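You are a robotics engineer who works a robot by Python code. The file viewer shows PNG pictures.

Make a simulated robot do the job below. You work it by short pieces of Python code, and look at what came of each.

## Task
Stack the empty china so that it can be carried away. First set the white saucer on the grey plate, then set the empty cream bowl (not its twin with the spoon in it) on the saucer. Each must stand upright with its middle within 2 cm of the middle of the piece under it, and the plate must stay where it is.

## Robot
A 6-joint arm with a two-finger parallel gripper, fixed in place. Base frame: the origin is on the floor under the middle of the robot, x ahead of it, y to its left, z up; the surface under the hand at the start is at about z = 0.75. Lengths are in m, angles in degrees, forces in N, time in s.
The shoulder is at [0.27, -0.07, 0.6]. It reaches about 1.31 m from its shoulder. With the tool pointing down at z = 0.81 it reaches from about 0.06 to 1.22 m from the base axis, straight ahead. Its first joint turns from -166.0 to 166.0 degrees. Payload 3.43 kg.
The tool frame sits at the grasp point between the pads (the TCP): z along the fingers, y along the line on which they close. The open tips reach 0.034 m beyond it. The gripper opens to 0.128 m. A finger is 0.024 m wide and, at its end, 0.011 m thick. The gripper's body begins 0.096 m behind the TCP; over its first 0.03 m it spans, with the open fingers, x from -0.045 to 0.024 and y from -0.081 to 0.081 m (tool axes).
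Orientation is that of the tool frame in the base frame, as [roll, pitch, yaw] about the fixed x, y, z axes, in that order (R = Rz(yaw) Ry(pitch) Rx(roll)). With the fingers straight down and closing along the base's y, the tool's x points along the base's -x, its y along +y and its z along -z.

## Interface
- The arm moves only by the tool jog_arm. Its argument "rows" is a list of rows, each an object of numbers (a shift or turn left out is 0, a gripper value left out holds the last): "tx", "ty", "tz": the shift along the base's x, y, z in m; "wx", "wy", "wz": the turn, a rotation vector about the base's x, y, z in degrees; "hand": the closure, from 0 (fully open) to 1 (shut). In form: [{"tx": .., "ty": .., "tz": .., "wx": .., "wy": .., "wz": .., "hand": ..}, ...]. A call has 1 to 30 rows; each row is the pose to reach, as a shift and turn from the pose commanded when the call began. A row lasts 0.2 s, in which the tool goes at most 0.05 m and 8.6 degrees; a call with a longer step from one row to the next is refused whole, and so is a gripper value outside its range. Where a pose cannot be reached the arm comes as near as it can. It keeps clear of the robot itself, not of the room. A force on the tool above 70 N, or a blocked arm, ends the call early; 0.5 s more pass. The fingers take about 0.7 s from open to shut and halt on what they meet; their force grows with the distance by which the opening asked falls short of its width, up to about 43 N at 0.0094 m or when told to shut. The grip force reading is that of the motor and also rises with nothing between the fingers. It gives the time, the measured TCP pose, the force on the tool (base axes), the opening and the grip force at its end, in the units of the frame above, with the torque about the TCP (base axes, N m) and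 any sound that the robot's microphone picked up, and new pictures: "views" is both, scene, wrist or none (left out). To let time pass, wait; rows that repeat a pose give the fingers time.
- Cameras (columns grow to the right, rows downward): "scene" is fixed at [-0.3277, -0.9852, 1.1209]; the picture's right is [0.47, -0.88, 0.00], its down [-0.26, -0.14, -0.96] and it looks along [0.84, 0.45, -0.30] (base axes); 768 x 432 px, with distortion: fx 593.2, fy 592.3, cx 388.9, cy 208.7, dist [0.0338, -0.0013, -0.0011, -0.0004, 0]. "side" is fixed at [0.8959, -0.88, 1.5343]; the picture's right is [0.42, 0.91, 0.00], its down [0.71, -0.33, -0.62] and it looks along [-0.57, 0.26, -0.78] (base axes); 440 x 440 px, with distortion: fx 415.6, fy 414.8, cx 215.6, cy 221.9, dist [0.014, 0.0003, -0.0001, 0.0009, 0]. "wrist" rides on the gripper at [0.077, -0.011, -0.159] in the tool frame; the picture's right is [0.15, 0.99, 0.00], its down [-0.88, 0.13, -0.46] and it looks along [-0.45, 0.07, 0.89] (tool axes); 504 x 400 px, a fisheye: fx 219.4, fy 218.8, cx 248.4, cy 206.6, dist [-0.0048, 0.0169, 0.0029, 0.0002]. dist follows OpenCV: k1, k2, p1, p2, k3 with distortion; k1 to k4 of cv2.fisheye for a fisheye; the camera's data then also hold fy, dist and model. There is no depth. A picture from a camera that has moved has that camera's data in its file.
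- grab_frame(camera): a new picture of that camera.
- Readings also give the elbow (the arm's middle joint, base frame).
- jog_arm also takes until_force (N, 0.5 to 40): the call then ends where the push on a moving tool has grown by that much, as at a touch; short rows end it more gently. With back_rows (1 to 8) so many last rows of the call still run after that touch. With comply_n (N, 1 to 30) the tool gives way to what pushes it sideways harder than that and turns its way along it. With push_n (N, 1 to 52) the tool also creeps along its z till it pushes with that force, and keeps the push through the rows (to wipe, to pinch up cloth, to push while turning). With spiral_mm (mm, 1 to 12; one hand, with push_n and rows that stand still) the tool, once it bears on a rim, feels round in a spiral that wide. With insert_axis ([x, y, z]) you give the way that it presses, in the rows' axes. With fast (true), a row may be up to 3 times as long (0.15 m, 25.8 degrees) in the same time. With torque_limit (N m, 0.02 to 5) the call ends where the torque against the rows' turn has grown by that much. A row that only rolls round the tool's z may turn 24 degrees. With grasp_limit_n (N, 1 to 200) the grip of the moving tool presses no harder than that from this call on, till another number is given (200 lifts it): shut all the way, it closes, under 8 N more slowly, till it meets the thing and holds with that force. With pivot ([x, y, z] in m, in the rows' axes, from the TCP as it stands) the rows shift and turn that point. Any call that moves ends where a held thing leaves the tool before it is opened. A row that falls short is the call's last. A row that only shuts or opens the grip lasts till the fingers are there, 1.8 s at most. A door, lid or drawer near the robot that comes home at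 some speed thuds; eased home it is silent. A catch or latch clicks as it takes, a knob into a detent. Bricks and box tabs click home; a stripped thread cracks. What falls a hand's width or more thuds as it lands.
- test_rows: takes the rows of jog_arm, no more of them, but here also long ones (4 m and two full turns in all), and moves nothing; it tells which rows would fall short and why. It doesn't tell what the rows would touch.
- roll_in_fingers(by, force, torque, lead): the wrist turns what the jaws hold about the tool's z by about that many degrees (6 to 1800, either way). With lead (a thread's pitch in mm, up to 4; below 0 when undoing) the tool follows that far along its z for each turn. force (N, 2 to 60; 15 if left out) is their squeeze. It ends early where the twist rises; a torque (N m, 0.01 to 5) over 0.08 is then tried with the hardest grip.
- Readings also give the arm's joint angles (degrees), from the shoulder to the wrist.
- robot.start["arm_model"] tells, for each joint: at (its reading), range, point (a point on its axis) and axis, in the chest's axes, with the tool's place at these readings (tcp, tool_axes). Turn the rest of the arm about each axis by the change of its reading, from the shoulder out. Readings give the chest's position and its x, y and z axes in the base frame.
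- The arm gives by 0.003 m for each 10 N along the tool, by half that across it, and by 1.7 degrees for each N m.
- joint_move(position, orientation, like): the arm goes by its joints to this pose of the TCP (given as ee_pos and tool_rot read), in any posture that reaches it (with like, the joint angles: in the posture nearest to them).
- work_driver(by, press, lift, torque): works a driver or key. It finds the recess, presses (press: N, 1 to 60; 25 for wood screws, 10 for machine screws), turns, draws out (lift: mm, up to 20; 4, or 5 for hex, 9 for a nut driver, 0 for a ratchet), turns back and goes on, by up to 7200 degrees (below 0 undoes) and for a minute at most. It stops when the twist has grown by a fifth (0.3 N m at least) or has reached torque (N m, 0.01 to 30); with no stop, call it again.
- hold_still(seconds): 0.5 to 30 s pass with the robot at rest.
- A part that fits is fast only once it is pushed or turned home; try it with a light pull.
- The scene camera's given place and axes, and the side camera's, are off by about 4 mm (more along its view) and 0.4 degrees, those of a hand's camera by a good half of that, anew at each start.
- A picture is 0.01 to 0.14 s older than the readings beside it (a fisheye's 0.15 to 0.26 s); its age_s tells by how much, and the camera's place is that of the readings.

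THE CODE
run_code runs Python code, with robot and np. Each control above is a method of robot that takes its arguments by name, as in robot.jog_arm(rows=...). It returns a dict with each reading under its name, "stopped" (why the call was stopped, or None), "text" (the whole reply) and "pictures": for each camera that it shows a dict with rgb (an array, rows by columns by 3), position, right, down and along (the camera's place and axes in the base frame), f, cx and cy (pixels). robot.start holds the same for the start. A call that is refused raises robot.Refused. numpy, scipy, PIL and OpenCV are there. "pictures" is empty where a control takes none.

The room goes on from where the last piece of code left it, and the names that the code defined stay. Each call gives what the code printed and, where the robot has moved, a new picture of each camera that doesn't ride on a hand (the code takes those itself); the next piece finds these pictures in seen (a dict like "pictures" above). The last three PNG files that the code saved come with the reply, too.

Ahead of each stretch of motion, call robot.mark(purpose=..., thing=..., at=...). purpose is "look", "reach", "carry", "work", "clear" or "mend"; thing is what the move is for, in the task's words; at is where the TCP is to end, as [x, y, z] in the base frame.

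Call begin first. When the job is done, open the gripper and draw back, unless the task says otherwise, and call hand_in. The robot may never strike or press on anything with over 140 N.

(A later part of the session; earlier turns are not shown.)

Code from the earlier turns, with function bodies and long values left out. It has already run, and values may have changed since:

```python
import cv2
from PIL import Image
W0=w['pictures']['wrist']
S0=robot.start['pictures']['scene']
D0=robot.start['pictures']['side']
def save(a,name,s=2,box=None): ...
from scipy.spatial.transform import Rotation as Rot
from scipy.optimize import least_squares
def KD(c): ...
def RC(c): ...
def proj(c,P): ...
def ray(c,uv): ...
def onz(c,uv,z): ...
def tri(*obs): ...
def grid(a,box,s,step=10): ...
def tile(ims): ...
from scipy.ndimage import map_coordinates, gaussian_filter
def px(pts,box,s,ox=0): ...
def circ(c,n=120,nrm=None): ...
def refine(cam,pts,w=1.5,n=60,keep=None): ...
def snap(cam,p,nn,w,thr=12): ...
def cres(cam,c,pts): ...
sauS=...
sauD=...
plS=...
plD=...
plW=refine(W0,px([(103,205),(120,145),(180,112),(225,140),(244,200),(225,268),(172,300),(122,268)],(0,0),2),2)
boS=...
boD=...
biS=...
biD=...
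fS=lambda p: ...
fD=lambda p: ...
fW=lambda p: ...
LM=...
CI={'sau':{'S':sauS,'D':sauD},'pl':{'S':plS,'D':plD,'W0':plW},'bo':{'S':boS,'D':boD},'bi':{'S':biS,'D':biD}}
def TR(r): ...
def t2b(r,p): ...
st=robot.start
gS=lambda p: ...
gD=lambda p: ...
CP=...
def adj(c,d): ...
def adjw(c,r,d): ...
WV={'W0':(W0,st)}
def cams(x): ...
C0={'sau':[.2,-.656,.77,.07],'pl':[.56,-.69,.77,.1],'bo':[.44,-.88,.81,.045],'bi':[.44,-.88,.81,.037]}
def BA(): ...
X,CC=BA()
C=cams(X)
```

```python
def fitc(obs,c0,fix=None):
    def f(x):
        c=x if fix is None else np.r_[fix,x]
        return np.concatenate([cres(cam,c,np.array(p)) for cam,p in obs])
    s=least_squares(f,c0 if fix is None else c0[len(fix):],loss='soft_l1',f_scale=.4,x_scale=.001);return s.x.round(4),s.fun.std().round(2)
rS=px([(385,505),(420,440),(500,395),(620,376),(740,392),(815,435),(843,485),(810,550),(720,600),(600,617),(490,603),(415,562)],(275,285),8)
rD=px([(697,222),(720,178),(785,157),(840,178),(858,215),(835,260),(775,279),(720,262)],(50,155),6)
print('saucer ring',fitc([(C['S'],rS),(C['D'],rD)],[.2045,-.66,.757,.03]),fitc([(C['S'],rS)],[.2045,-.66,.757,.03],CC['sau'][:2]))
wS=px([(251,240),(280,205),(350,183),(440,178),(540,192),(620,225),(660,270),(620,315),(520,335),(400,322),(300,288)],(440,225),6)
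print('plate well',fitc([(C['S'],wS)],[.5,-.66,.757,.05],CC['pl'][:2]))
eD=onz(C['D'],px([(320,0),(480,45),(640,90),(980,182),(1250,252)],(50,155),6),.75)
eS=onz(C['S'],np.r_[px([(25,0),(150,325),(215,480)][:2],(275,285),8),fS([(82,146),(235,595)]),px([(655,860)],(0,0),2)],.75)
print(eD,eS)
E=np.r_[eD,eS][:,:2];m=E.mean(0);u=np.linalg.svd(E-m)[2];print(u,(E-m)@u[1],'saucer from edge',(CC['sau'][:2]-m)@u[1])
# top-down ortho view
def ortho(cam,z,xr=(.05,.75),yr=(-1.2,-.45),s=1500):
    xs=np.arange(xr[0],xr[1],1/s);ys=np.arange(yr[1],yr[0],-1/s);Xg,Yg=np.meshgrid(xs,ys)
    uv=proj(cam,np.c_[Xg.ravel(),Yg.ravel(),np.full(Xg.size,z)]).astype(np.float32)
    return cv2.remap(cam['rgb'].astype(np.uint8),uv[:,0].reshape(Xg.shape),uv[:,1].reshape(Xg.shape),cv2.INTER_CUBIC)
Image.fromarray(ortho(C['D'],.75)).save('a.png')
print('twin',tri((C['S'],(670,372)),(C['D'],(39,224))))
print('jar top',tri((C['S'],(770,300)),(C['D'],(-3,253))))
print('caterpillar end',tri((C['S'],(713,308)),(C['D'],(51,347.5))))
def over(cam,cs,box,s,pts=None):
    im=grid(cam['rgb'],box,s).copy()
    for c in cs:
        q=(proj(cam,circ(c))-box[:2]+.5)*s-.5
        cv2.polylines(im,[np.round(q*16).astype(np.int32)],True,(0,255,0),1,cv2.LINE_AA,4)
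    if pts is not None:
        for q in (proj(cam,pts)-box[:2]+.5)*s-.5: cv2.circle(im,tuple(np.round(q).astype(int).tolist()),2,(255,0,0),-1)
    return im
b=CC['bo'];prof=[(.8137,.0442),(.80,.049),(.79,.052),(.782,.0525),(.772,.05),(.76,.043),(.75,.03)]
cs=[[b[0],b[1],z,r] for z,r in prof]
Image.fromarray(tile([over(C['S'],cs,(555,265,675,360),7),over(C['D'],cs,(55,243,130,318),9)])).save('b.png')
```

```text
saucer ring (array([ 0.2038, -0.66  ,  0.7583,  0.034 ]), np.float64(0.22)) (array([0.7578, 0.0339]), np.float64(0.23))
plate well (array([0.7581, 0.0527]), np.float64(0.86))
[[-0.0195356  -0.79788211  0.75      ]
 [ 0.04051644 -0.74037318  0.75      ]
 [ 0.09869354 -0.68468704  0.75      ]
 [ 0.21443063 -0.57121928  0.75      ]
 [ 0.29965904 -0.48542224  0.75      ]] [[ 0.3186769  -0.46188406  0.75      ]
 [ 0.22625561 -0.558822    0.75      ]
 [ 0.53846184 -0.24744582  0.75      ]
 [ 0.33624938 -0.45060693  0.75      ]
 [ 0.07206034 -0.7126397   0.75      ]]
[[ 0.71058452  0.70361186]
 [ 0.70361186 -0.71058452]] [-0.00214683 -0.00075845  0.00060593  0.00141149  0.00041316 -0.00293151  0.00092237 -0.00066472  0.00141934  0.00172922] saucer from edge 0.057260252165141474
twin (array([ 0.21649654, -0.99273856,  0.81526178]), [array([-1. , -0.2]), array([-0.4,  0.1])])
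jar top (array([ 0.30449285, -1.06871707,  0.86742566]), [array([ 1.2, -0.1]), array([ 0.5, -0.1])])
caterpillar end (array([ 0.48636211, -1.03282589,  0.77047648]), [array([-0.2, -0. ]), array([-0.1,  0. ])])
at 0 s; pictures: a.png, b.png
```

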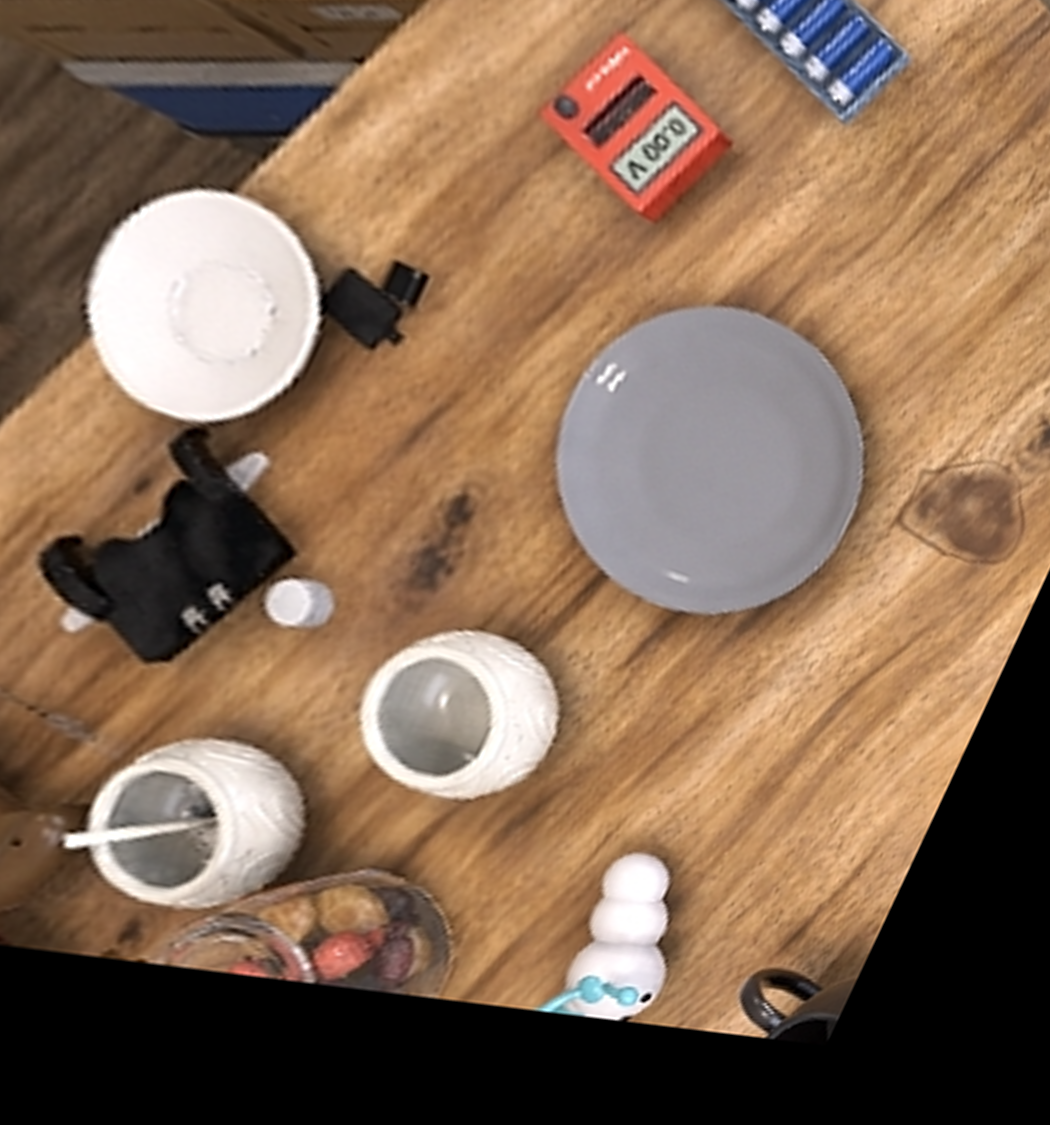

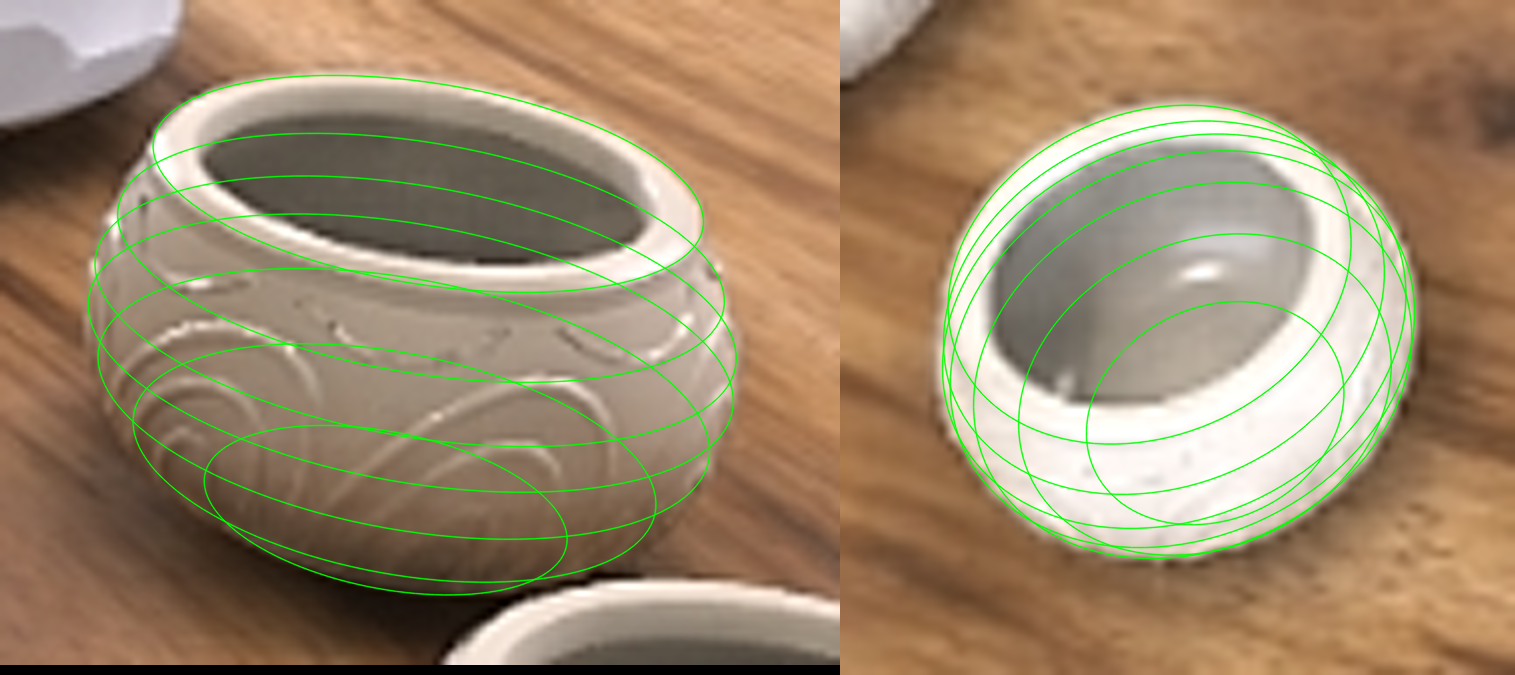

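```python
def toolR(az,tilt):
    a=np.radians(az);t=np.radians(tilt)
    z=np.array([np.cos(a)*np.cos(t),np.sin(a)*np.cos(t),-np.sin(t)]);x=np.array([np.sin(a),-np.cos(a),0])
    return Rot.from_matrix(np.c_[x,np.cross(z,x),z])
def bez(P,s):
    P=[np.array(p,float) for p in P]
    while len(P)>1:P=[a*(1-s)+b*s for a,b in zip(P,P[1:])]
    return P[0]
def sm(s,a=0,b=1):
    s=np.clip((s-a)/(b-a),0,1);return s*s*(3-2*s)
def trap(s,a=0,b=1,k=.2):
    s=float(np.clip((s-a)/(b-a),0,1));v=1/(1-k)
    return v*s*s/(2*k) if s<k else (1-v*(1-s)**2/(2*k) if s>1-k else v*(s-k/2))
def row(d,w=(0,0,0),h=None):
    r=dict(zip(('tx','ty','tz','wx','wy','wz'),[float(v) for v in (*d,*w)]))
    if h is not None:r['hand']=float(h)
    return r
def path(P,R0,R1,n,h=None,rs=(0,1),hs=(0,1)):
    ss=np.linspace(0,1,200);Q=np.array([bez(P,s) for s in ss]);L=np.r_[0,np.cumsum(np.linalg.norm(np.diff(Q,axis=0),axis=1))]
    w=(R1*R0.inv()).as_rotvec(degrees=True);rows=[]
    for i in range(1,n+1):
        s=i/n;p=bez(P,np.interp(trap(s)*L[-1],L,ss))
        rows.append(row(p-np.array(P[0]),w*trap(s,*rs),None if h is None else h[0]+(h[1]-h[0])*sm(s,*hs)))
    A=np.array([[0]*6]+[[r[k] for k in('tx','ty','tz','wx','wy','wz')] for r in rows]);d=np.diff(A,axis=0)
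    print('max step',np.linalg.norm(d[:,:3],axis=1).max().round(4),np.linalg.norm(d[:,3:],axis=1).max().round(1))
    return rows
H=lambda w:1-w/.128
AZ=-45;TILT=26;Rg=toolR(AZ,TILT);zg=Rg.apply([0,0,1]);hd=np.array([np.cos(np.radians(AZ)),np.sin(np.radians(AZ)),0])
rim=CC['sau'][:3]-CC['sau'][3]*hd
pre=rim-.06*zg;p0=np.array(st['ee_pos'])
print(rim,pre,Rg.as_matrix())
rows1=path([p0,[.36,-.46,.97],pre+[-.03,.03,.09],pre],TR(st),Rg,18,h=(0,H(.034)),rs=(0,.92),hs=(.1,.8))
print(robot.test_rows(rows=rows1)['text'])
w=(Rg*TR(st).inv()).as_rotvec(degrees=True);sh=np.r_[CC['pl'][:2]-CC['sau'][:2],0];g=rim-.016*zg
w2=(toolR(AZ,90)*TR(st).inv()).as_rotvec(degrees=True)
print(robot.test_rows(rows=[row(pre-p0,w),row(g-p0,w),row(g-p0+[0,0,.07],w),row(g-p0+sh+[0,0,.07],w),row(g-p0+sh+[0,0,.008],w),row(np.array([.385,-.924,.9])-p0,w2),row(np.array([.385,-.924,.8])-p0,w2)])['text'])
```

```text
[ 0.15177336 -0.60691695  0.77063718] [ 0.11364075 -0.56878435  0.79693945] [[-0.70710678 -0.30997521  0.63554337]
 [-0.70710678  0.30997521 -0.63554337]
 [ 0.         -0.89879405 -0.43837115]]
max step 0.0399 5.8
would fall short: row 12, 13, 14, 15, 16, 17, 18 (row 12: joint 6 at its end (1 is at the shoulder); short by 0.007 m and 1.0 degrees; another posture of the arm reaches the last pose)
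would fall short: row 1, 2, 3, 4, 5, 6 (row 1: joint 6 at its end (1 is at the shoulder); short by 0.144 m and 21.0 degrees; another posture of the arm reaches the last pose)
at 0 s; pictures: scene, side
```

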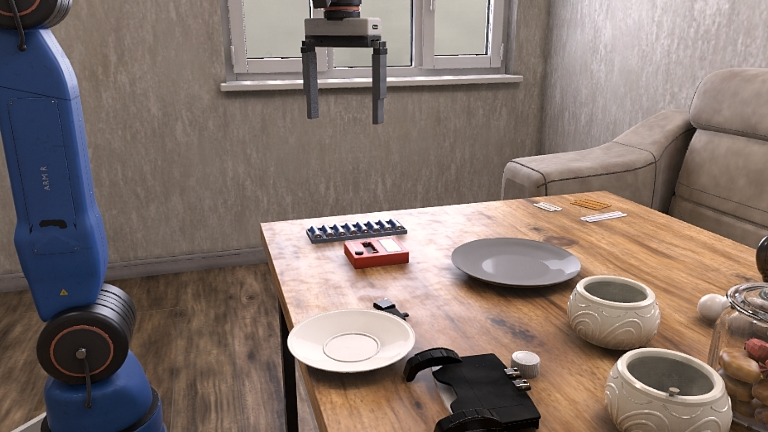

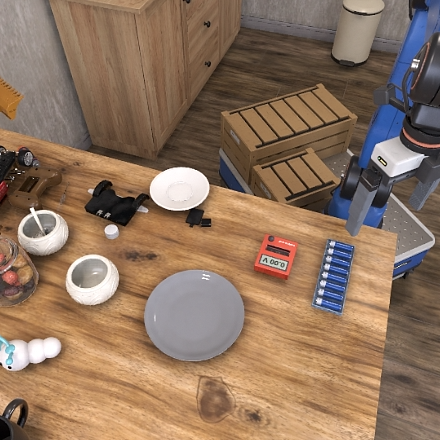

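```python
AM=st['arm_model'];CA=np.array(st['chest axes']).T;CPo=np.array(st['chest position'])
def fk(q):
    R=np.eye(3);t=np.zeros(3);pts=[]
    for i in range(7):
        a=np.array(AM['axis'][i]);p=np.array(AM['point'][i]);pts.append(CPo+CA@(R@p+t))
        Ri=Rot.from_rotvec(a*np.radians(q[i]-AM['at'][i])).as_matrix()
        t=t+R@(p-Ri@p);R=R@Ri
    return CPo+CA@(R@np.array(AM['tcp'])+t),Rot.from_matrix(CA@R@np.array(AM['tool_axes']).T),np.array(pts)
def ik(p,R,q0):
    def f(x):
        a,b,_=fk(np.insert(x,2,0));return np.r_[(a-p)*3,(b*R.inv()).as_rotvec()]
    return np.insert(least_squares(f,np.delete(np.array(q0,float),2),method='lm').x,2,0)
def sim(rows,p,R,q,every=2):
    for i,r in enumerate(rows):
        pp=p+[r['tx'],r['ty'],r['tz']];q=ik(pp,Rot.from_rotvec([r['wx'],r['wy'],r['wz']],degrees=True)*R,q)
        if i%every==every-1 or i==len(rows)-1:print(i+1,pp.round(3),q.round(0),'wrist',fk(q)[2][5].round(3))
    return q
print(fk(AM['at'])[0])
sim(rows1,p0,TR(st),AM['at'],3)
FL=Rot.from_rotvec([0,0,np.pi])
Rg=toolR(AZ,TILT)*FL
rows1=path([p0,[.36,-.48,.97],pre+[-.02,.02,.09],pre],TR(st),Rg,24,h=(0,H(.034)),rs=(0,.96),hs=(.1,.8))
q=sim(rows1,p0,TR(st),AM['at'],3)
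print(robot.test_rows(rows=rows1)['text'])
for az in(-45,-30,-60):
    R_=toolR(az,TILT)*FL;h_=np.array([np.cos(np.radians(az)),np.sin(np.radians(az)),0])
    q2=ik(CC['pl'][:3]-.09*h_+[0,0,.015],R_,q);print(az,q2.round(0),ik(np.array([.385,-.924,.81]),toolR(az,90)*FL,q2).round(0))
```

```text
[ 0.59421363 -0.40951363  0.99324918]
3 [ 0.547 -0.422  0.985] [ 51. -11.   0.  99.  -2.  86. -55.] wrist [ 0.536 -0.396  1.235]
6 [ 0.434 -0.448  0.968] [ 68. -21.   0. 111.   3.  69. -82.] wrist [ 0.39  -0.368  1.201]
9 [ 0.321 -0.478  0.941] [  96.  -25.    0.  120.   26.   59. -128.] wrist [ 0.239 -0.355  1.144]
12 [ 0.213 -0.511  0.903] [ 122.  -18.    0.  125.   54.   65. -176.] wrist [ 0.09  -0.361  1.062]
15 [ 0.122 -0.55   0.841] [ 133.   -4.    0.  126.   67.   74. -207.] wrist [-0.033 -0.391  0.957]
18 [ 0.114 -0.569  0.797] [ 133.    1.    0.  127.   70.   73. -215.] wrist [-0.046 -0.409  0.907]
max step 0.0297 7.7
3 [ 0.569 -0.42   0.988] [ 52.  -8.   0.  95.   4.  91. -45.] wrist [ 0.552 -0.426  1.238]
6 [ 0.494 -0.441  0.978] [ 68. -12.   0. 101.  15.  87. -44.] wrist [ 0.427 -0.454  1.219]
9 [ 0.409 -0.465  0.962] [ 87. -14.   0. 107.  28.  86. -45.] wrist [ 0.291 -0.467  1.184]
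12 [ 0.326 -0.489  0.941] [105. -13.   0. 112.  40.  86. -45.] wrist [ 0.168 -0.462  1.135]
15 [ 0.244 -0.513  0.914] [119. -10.   0. 116.  50.  85. -42.] wrist [ 0.065 -0.444  1.076]
18 [ 0.168 -0.538  0.877] [129.  -6.   0. 121.  59.  81. -36.] wrist [-0.011 -0.421  1.008]
21 [ 0.116 -0.561  0.823] [133.  -1.   0. 125.  67.  75. -33.] wrist [-0.048 -0.409  0.936]
24 [ 0.114 -0.569  0.797] [133.   1.   0. 127.  70.  73. -35.] wrist [-0.046 -0.409  0.907]
every row is in reach
-45 [ 85.   2.   0. 128. 100.  36. -32.] [82. 36.  0. 56.  0. 88. 53.]
-30 [ 91.   8.   0. 120.  84.  52. -29.] [82. 36.  0. 56.  0. 88. 38.]
-60 [ 76.  -2.   0. 132. 132.  19. -50.] [  82.   36.    0.   56.  180.  -88. -112.]
at 0 s; pictures: scene, side
```

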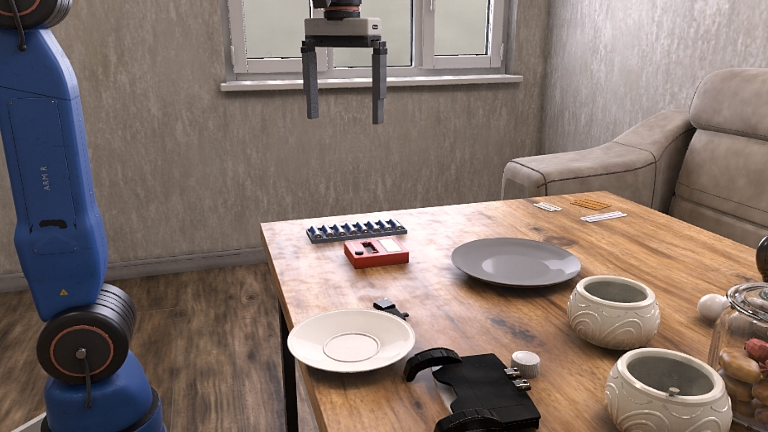

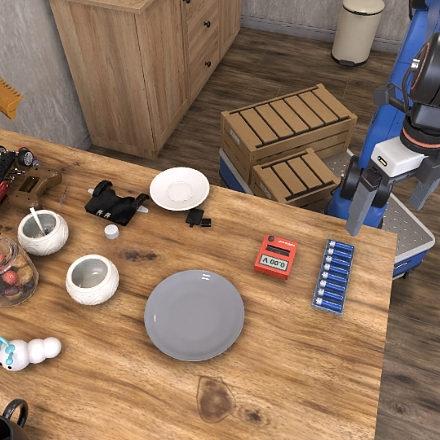

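```python
robot.mark(purpose='reach',thing='white saucer',at=[float(v) for v in rim-.016*zg])
r1=robot.jog_arm(rows=rows1,views='both');print(r1['text'])
W1=robot.grab_frame(camera='wrist')['pictures']['wrist'];S1=robot.grab_frame(camera='scene')['pictures']['scene'];D1=robot.grab_frame(camera='side')['pictures']['side']
def fing(r):
    w=r['grip_width']/2
    return t2b(r,[[x,s*y,.034] for s in(1,-1) for x in(-.012,.012) for y in(w,w+.011)])
cs=[CC['sau'],[.2045,-.6596,.758,.034]]
Image.fromarray(over(adjw(W1,r1,X[12:]),cs,(100,60,400,290),4,fing(r1))).save('a.png')
Image.fromarray(over(adj(S1,X[:6]),cs,(100,190,440,400),4,fing(r1))).save('b.png')
Image.fromarray(over(adj(D1,X[6:12]),cs,(130,100,250,220),8,fing(r1))).save('c.png')
```

```text
time: 5.8
ee_pos: [0.1121, -0.5669, 0.798]
tool_rot: [116.1, 0.2, 44.8]
contact_force: [-1.2, -0.3, -0.4]
torque: [0.02, 0.02, -0.01]
grip_width: 0.0354
grip_force: 0.0
joint angles: [133.3, 0.2, 0.0, 127.3, 69.8, 72.9, -34.3]
elbow: [0.2371, -0.1037, 1.1727]
joints allow a turn about the tool's z of: [200.0, -130.0]
chest position: [0.2704, -0.0007, 0.5993]
chest axes: [[1.0, 0.0, -0.0008], [0.0, 1.0, 0.0015], [0.0008, -0.0015, 1.0]]
at 6 s; pictures: scene, side, a.png, b.png, c.png
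```

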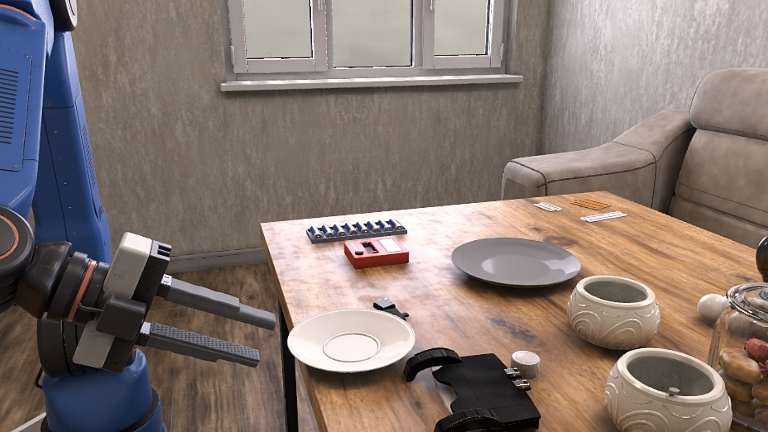

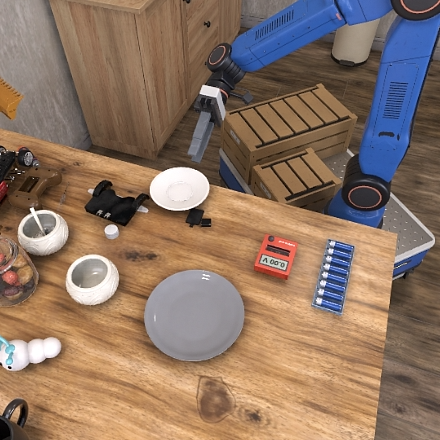

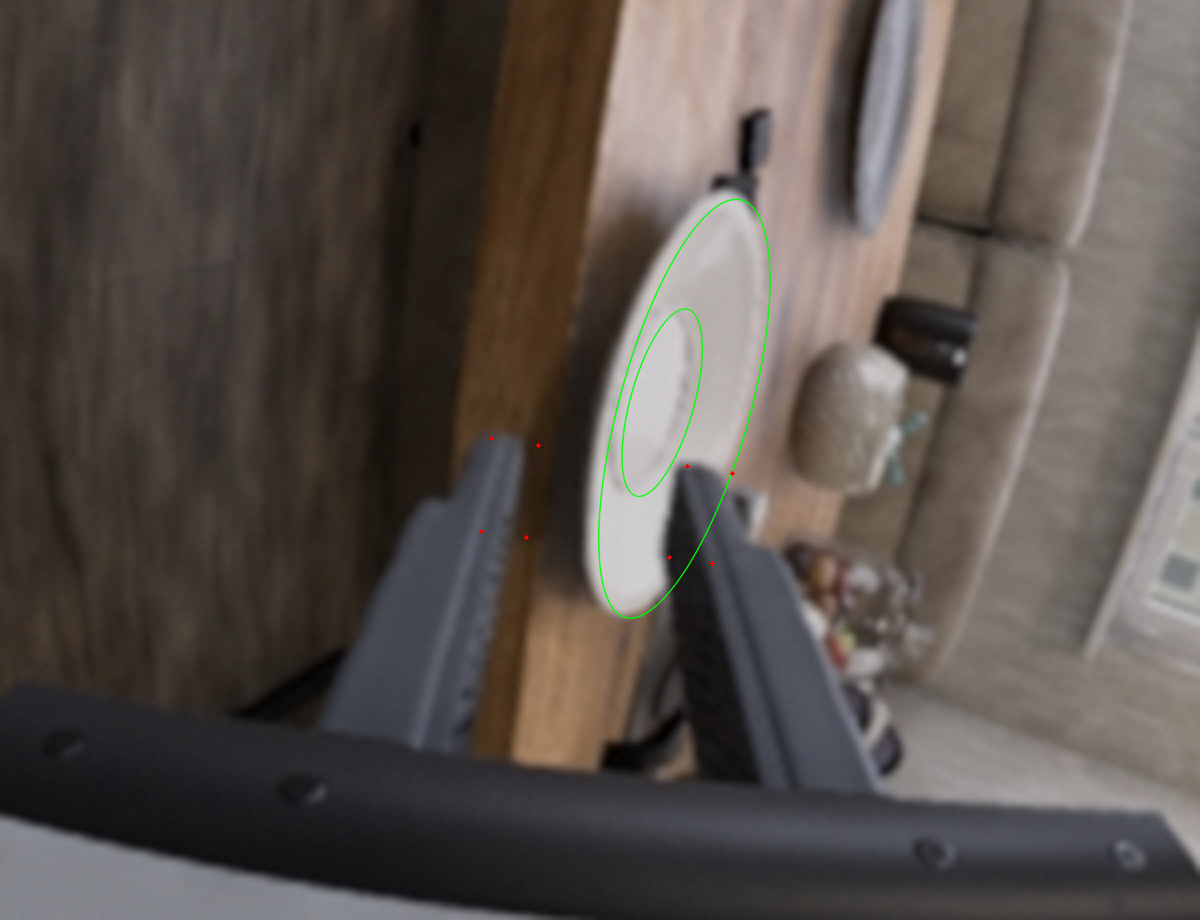

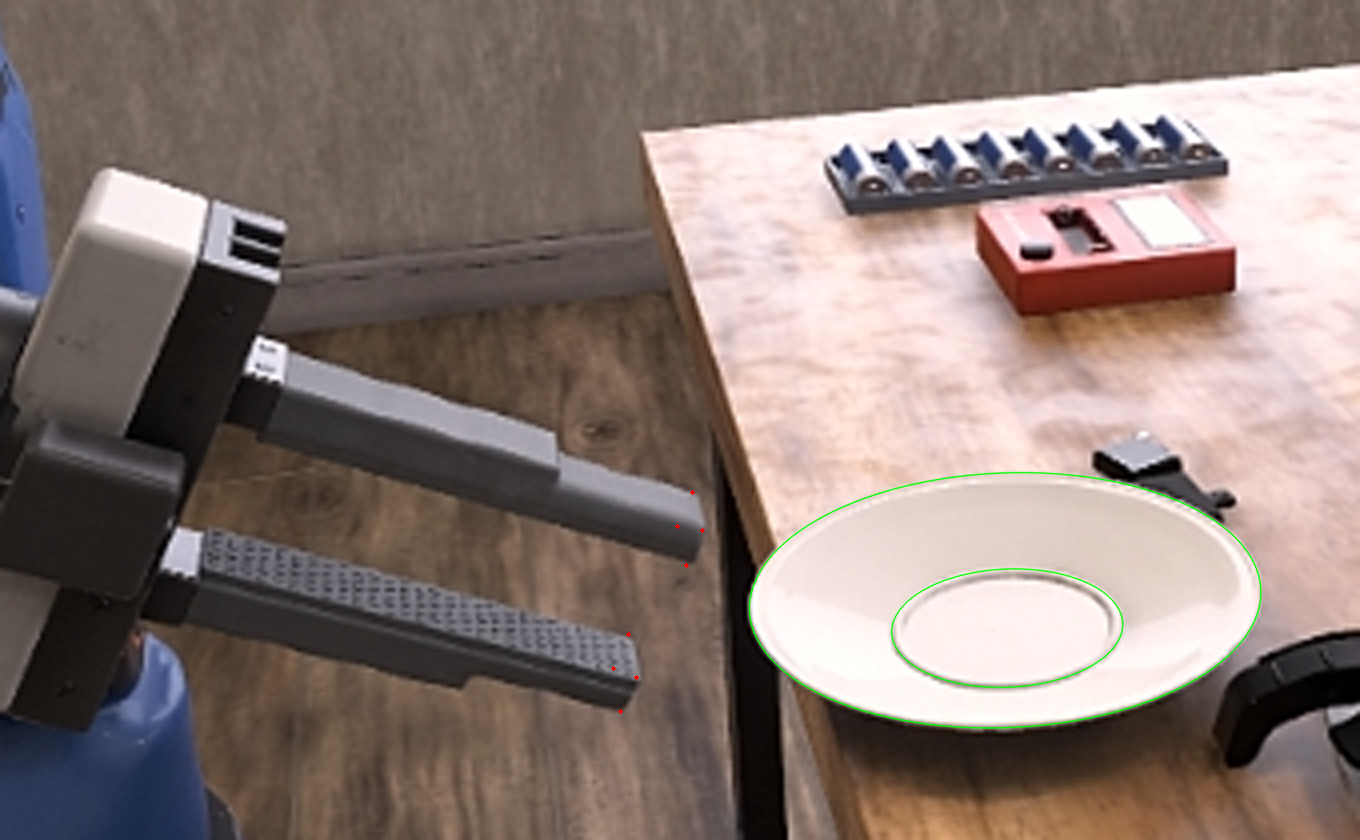

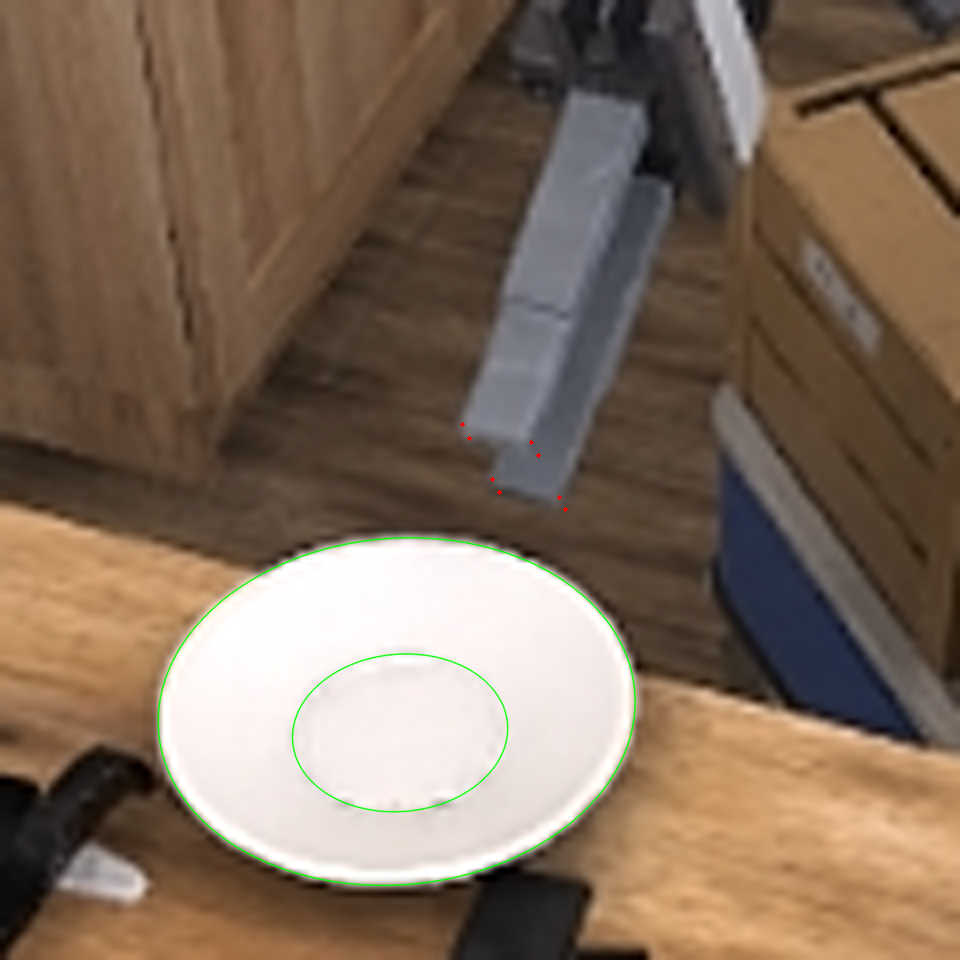

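```python
WV['W1']=(W1,r1)
gW=lambda p:px(p,(100,60),4)
w_=r1['grip_width']/2
CP+= [('W1',t2b(r1,[.012,-w_,.034]),gW((525,438))),('W1',t2b(r1,[.012,w_,.034]),gW((677,460))),
('S',t2b(r1,[-.012,-w_,.034]),px((638,677),(100,190),4)),('S',t2b(r1,[-.012,w_,.034]),px((690,563),(100,190),4)),
('D',t2b(r1,[0,w_+.005,.034]),px((497,438),(130,100),8))]
q=proj(adjw(W1,r1,X[12:]),circ(CC['sau'],60))+[-2,-1];t=np.roll(q,-1,0)-np.roll(q,1,0);nn=np.c_[t[:,1],-t[:,0]];nn/=np.linalg.norm(nn,axis=1,keepdims=True)
CI['sau']['W1']=gW([(728,190),(700,200),(665,245),(632,305),(603,380),(588,460),(584,530),(592,590),(620,618),(650,605),(660,590),(752,210),(766,260),(763,330),(750,400),(735,448)])
X,CC=BA();C=cams(X)
print('table edge z', [ (z,((onz(C['W1'],gW([(622,5),(600,150),(580,280)]),z)[:,:2]-onz(C['D'],px([(980,182)],(50,155),6),z)[:,:2])@u[1]).round(4)) for z in(.746,.748,.75,.752)])
Image.fromarray(over(C['W1'],[CC['sau']],(200,90,320,230),8,fing(r1))).save('a.png')
# body corners
Image.fromarray(over(adj(S1,X[:6]),[],(0,190,300,400),4,t2b(r1,[[x,y,z] for x in(-.02,.02) for y in(-.066,.066) for z in(-.096,-.115,-.145)]))).save('b.png')
```

```text
sau S 56 0.44 [ 0.2044 -0.6585  0.7696  0.0749]
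sau D 60 0.23 [ 0.2044 -0.6585  0.7696  0.0749]
sau W1 16 0.36 [ 0.2044 -0.6585  0.7696  0.0749]
pl S 59 0.41 [ 0.5335 -0.7589  0.7702  0.0997]
pl D 60 0.29 [ 0.5335 -0.7589  0.7702  0.0997]
pl W0 59 0.4 [ 0.5335 -0.7589  0.7702  0.0997]
bo S 13 0.49 [ 0.3846 -0.9235  0.8125  0.0443]
bo D 12 0.2 [ 0.3846 -0.9235  0.8125  0.0443]
bi S 12 0.34 [ 0.3852 -0.9234  0.8129  0.0357]
bi D 60 0.32 [ 0.3852 -0.9234  0.8129  0.0357]
[array([ 0.2, -0.3]), array([ 0. , -0.2]), array([-1.1,  0. ]), array([-0.6,  0.1]), array([0.1, 0.3]), array([0. , 0.3]), array([ 0.3, -0.5]), array([0. , 0.1]), array([0. , 0.2])]
[[-0.0015 -0.003  -0.0036  0.1507 -0.2088 -0.627 ]
 [-0.0015  0.0013 -0.0025 -0.0761  0.0157 -0.1811]
 [-0.0023  0.0018 -0.0004  0.3866  0.0965 -0.048 ]]
[[ 0.5402 -0.2452  0.7489]
 [ 0.4222 -0.5327  0.7687]
 [ 0.4859 -0.597   0.77  ]
 [ 0.4757 -0.4788  0.7697]
 [ 0.5394 -0.5437  0.7709]
 [ 0.4416 -0.5298  0.7732]
 [ 0.4874 -0.406   0.7571]
 [ 0.6142 -0.5318  0.7573]
 [ 0.5309 -0.3621  0.7575]
 [ 0.2584 -0.8513  0.7661]
 [ 0.699  -0.7913  0.7523]]
table edge z [(0.746, array([0.008 , 0.009 , 0.0091])), (0.748, array([0.0022, 0.0032, 0.0033])), (0.75, array([-0.0036, -0.0026, -0.0025])), (0.752, array([-0.0093, -0.0084, -0.0083]))]
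at 6 s; pictures: a.png, b.png
```

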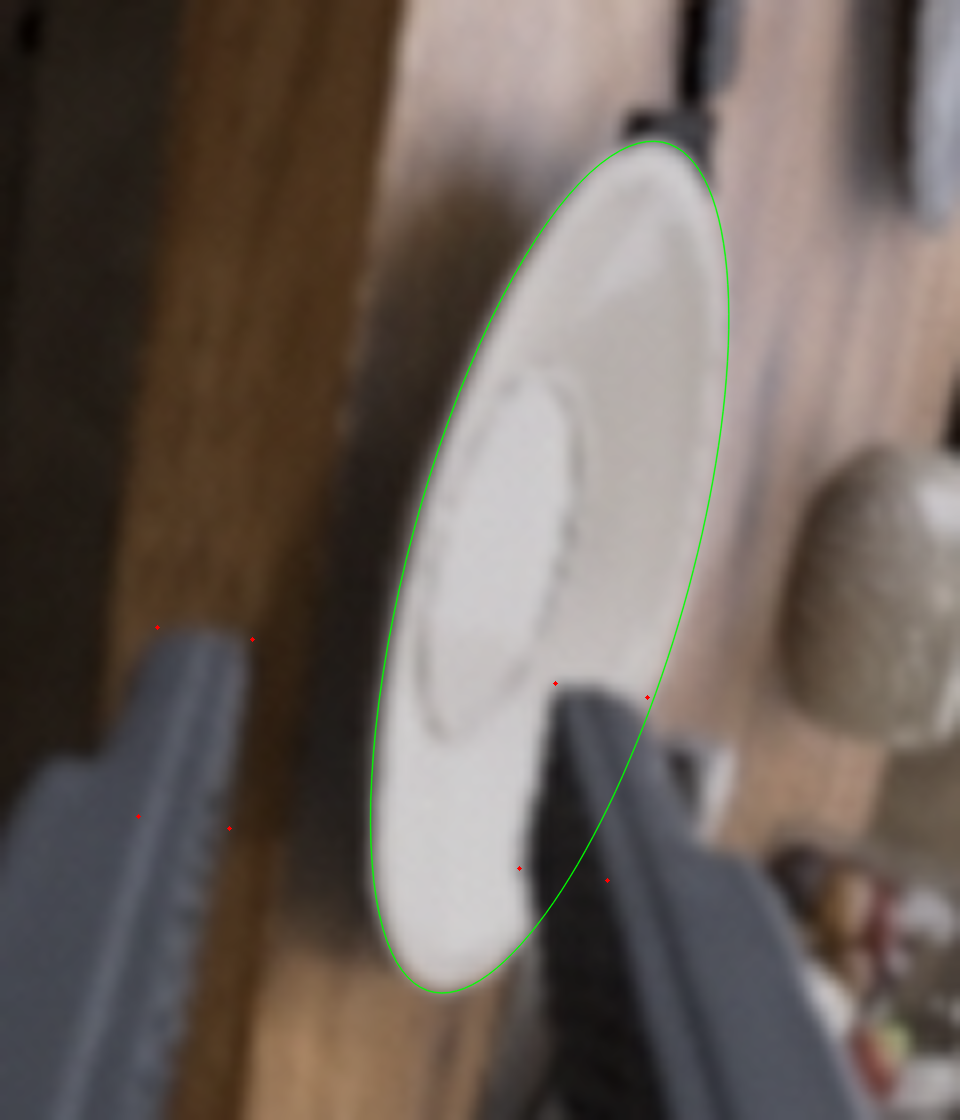

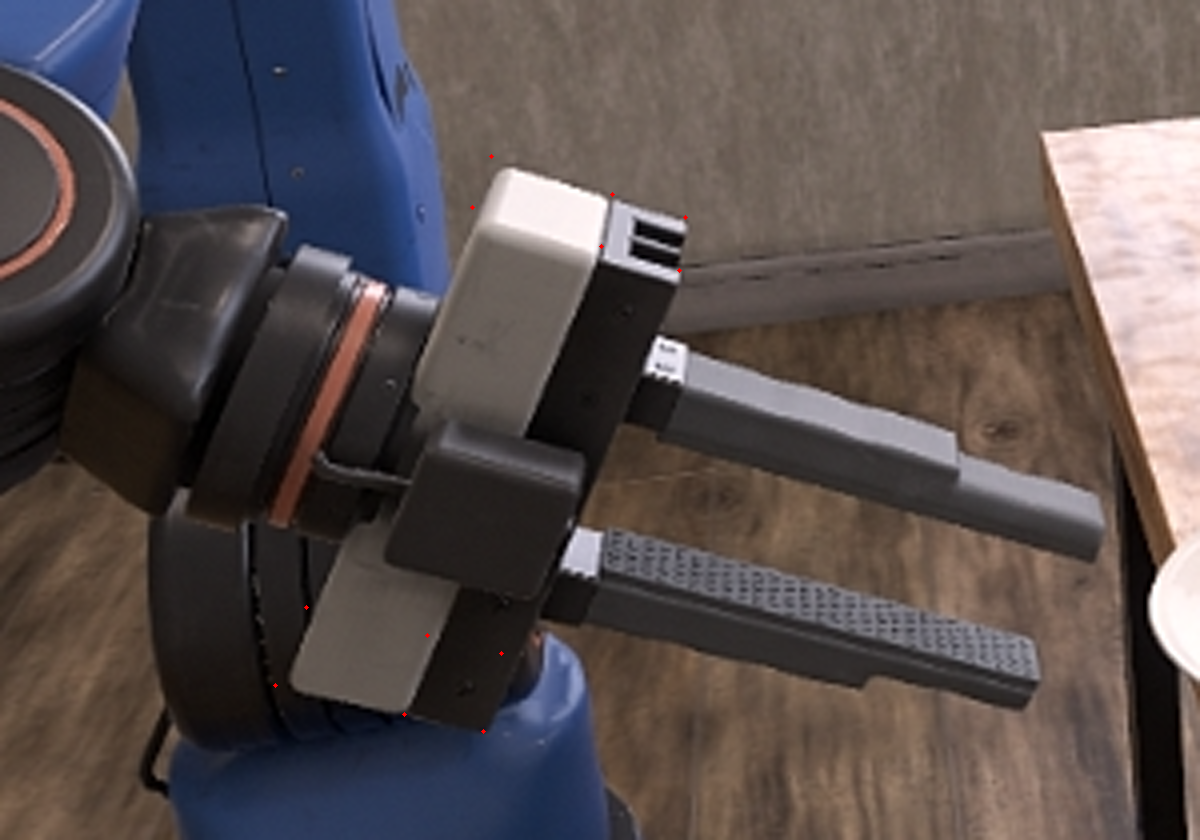

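```python
rim=CC['sau'][:3]-CC['sau'][3]*hd
g=rim-.0155*zg+[0,0,-.0003];p=np.array(r1['ee_pos'])
rows=path([p,g],Rg,Rg,5,h=(H(.034),H(.022)))+[row(g-p,h=H(.022))]
rows+=[row(g-p,h=1)]
r2=robot.jog_arm(rows=rows);print(g,r2['text'])
def look(r):
    a=[robot.grab_frame(camera=k)['pictures'][k] for k in('wrist','scene','side')]
    return adjw(a[0],r,X[12:]),adj(a[1],X[:6]),adj(a[2],X[6:12])
W2,S2,D2=look(r2)
cs=[CC['sau']]
Image.fromarray(over(W2,cs,(180,70,340,270),5,fing(r2))).save('a.png')
Image.fromarray(over(S2,cs,(220,270,440,400),6,fing(r2))).save('b.png')
```

```text
max step 0.0117 0.0
[ 0.14159248 -0.59571883  0.77610997] time: 7.9
ee_pos: [0.1418, -0.5965, 0.779]
tool_rot: [115.2, 0.5, 44.8]
contact_force: [0.0, 0.5, 4.6]
mean force: [-0.05, -0.3, 2.02]
torque: [-0.35, -0.32, -0.04]
grip_width: 0.0025
grip_force: 43.1
joint angles: [128.4, 1.9, 0.0, 128.7, 74.4, 68.9, -36.7]
elbow: [0.2306, -0.1183, 1.1708]
joints allow a turn about the tool's z of: [200.0, -130.0]
chest position: [0.2704, -0.0007, 0.5993]
chest axes: [[1.0, 0.0, -0.0008], [0.0, 1.0, 0.0014], [0.0008, -0.0014, 1.0]]
at 8 s; pictures: scene, side, a.png, b.png
```

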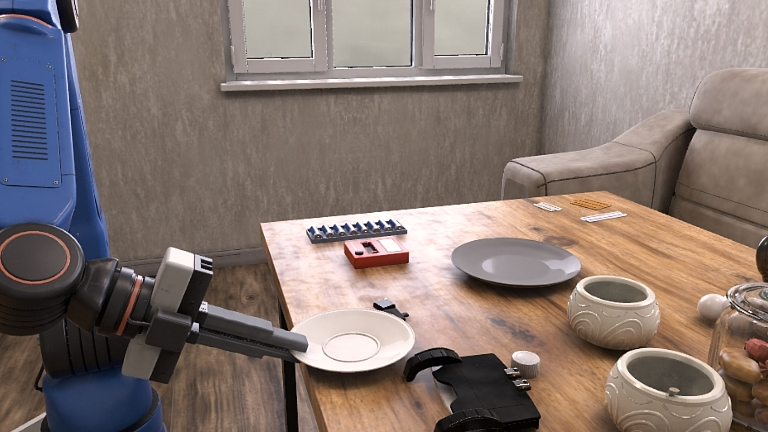

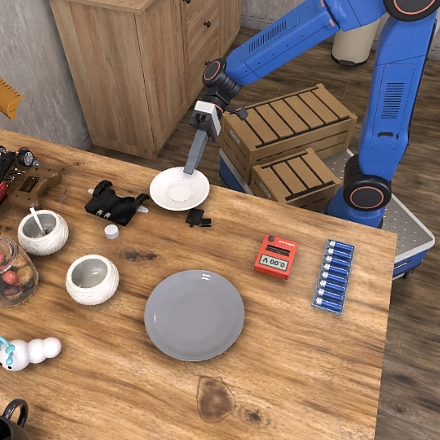

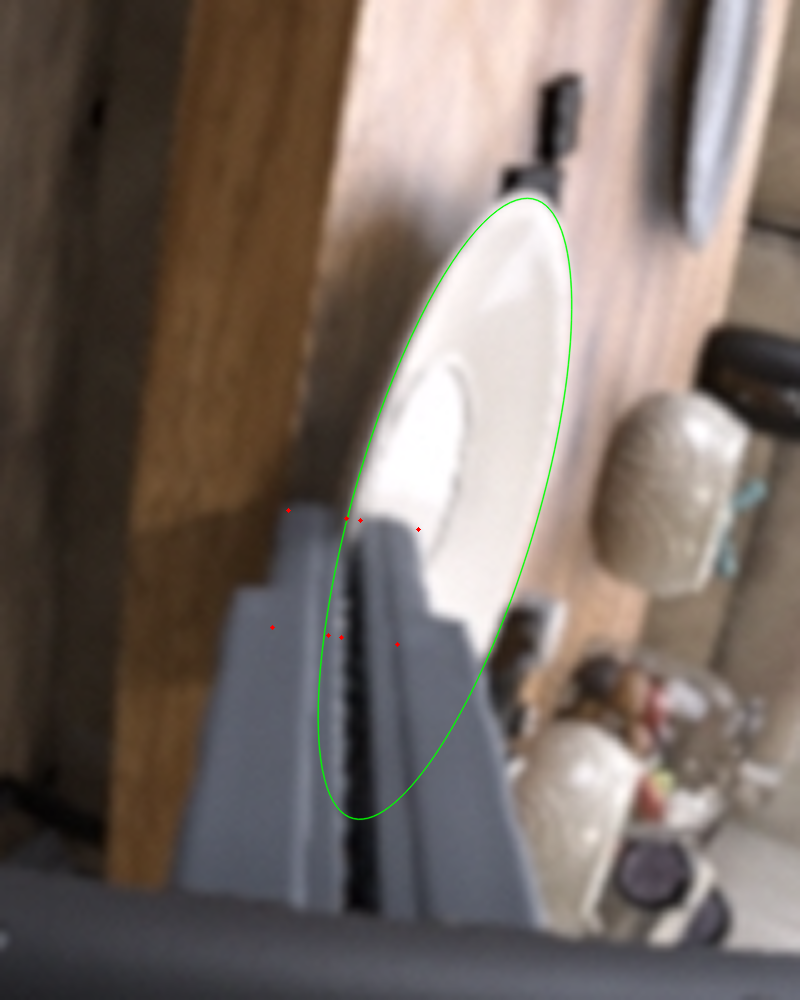

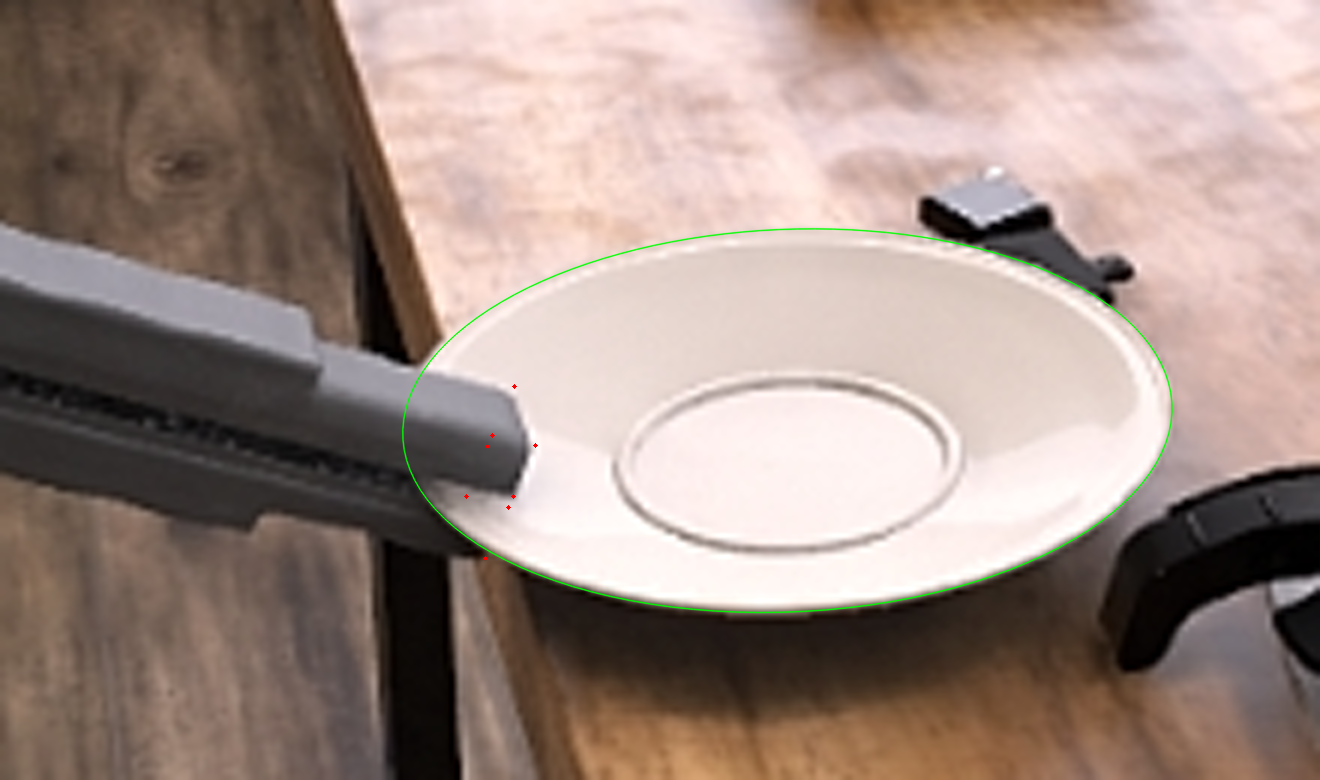

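```python
sh=np.r_[CC['pl'][:2]-CC['sau'][:2],0]
robot.mark(purpose='carry',thing='white saucer',at=[float(v) for v in g+sh+[0,0,.014]])
rows=path([[0,0,0],[0,0,.04],[.012,-.002,.06]],Rg,Rg,5)
r3=robot.jog_arm(rows=rows);print(r3['text'])
W3,S3,D3=look(r3)
c3=np.r_[CC['sau'][:3]+np.array(r3['ee_pos'])-r2['ee_pos'],CC['sau'][3]]
Image.fromarray(over(W3,[c3],(180,70,340,270),5,fing(r3))).save('a.png')
Image.fromarray(over(S3,[c3],(220,230,440,380),6,fing(r3))).save('b.png')
```

```text
max step 0.0155 0.0
time: 9.4
ee_pos: [0.1542, -0.5978, 0.8362]
tool_rot: [115.9, 0.0, 44.8]
contact_force: [-0.4, 0.0, -1.6]
torque: [0.11, 0.1, -0.01]
grip_width: 0.0025
grip_force: 42.9
joint angles: [127.0, -2.1, 0.0, 124.9, 71.6, 69.9, -27.6]
elbow: [0.2565, -0.0887, 1.1751]
joints allow a turn about the tool's z of: [200.0, -140.0]
chest position: [0.2704, -0.0008, 0.5992]
chest axes: [[1.0, 0.0, -0.0009], [0.0, 1.0, 0.0016], [0.0009, -0.0016, 1.0]]
at 9 s; pictures: scene, side, a.png, b.png
```

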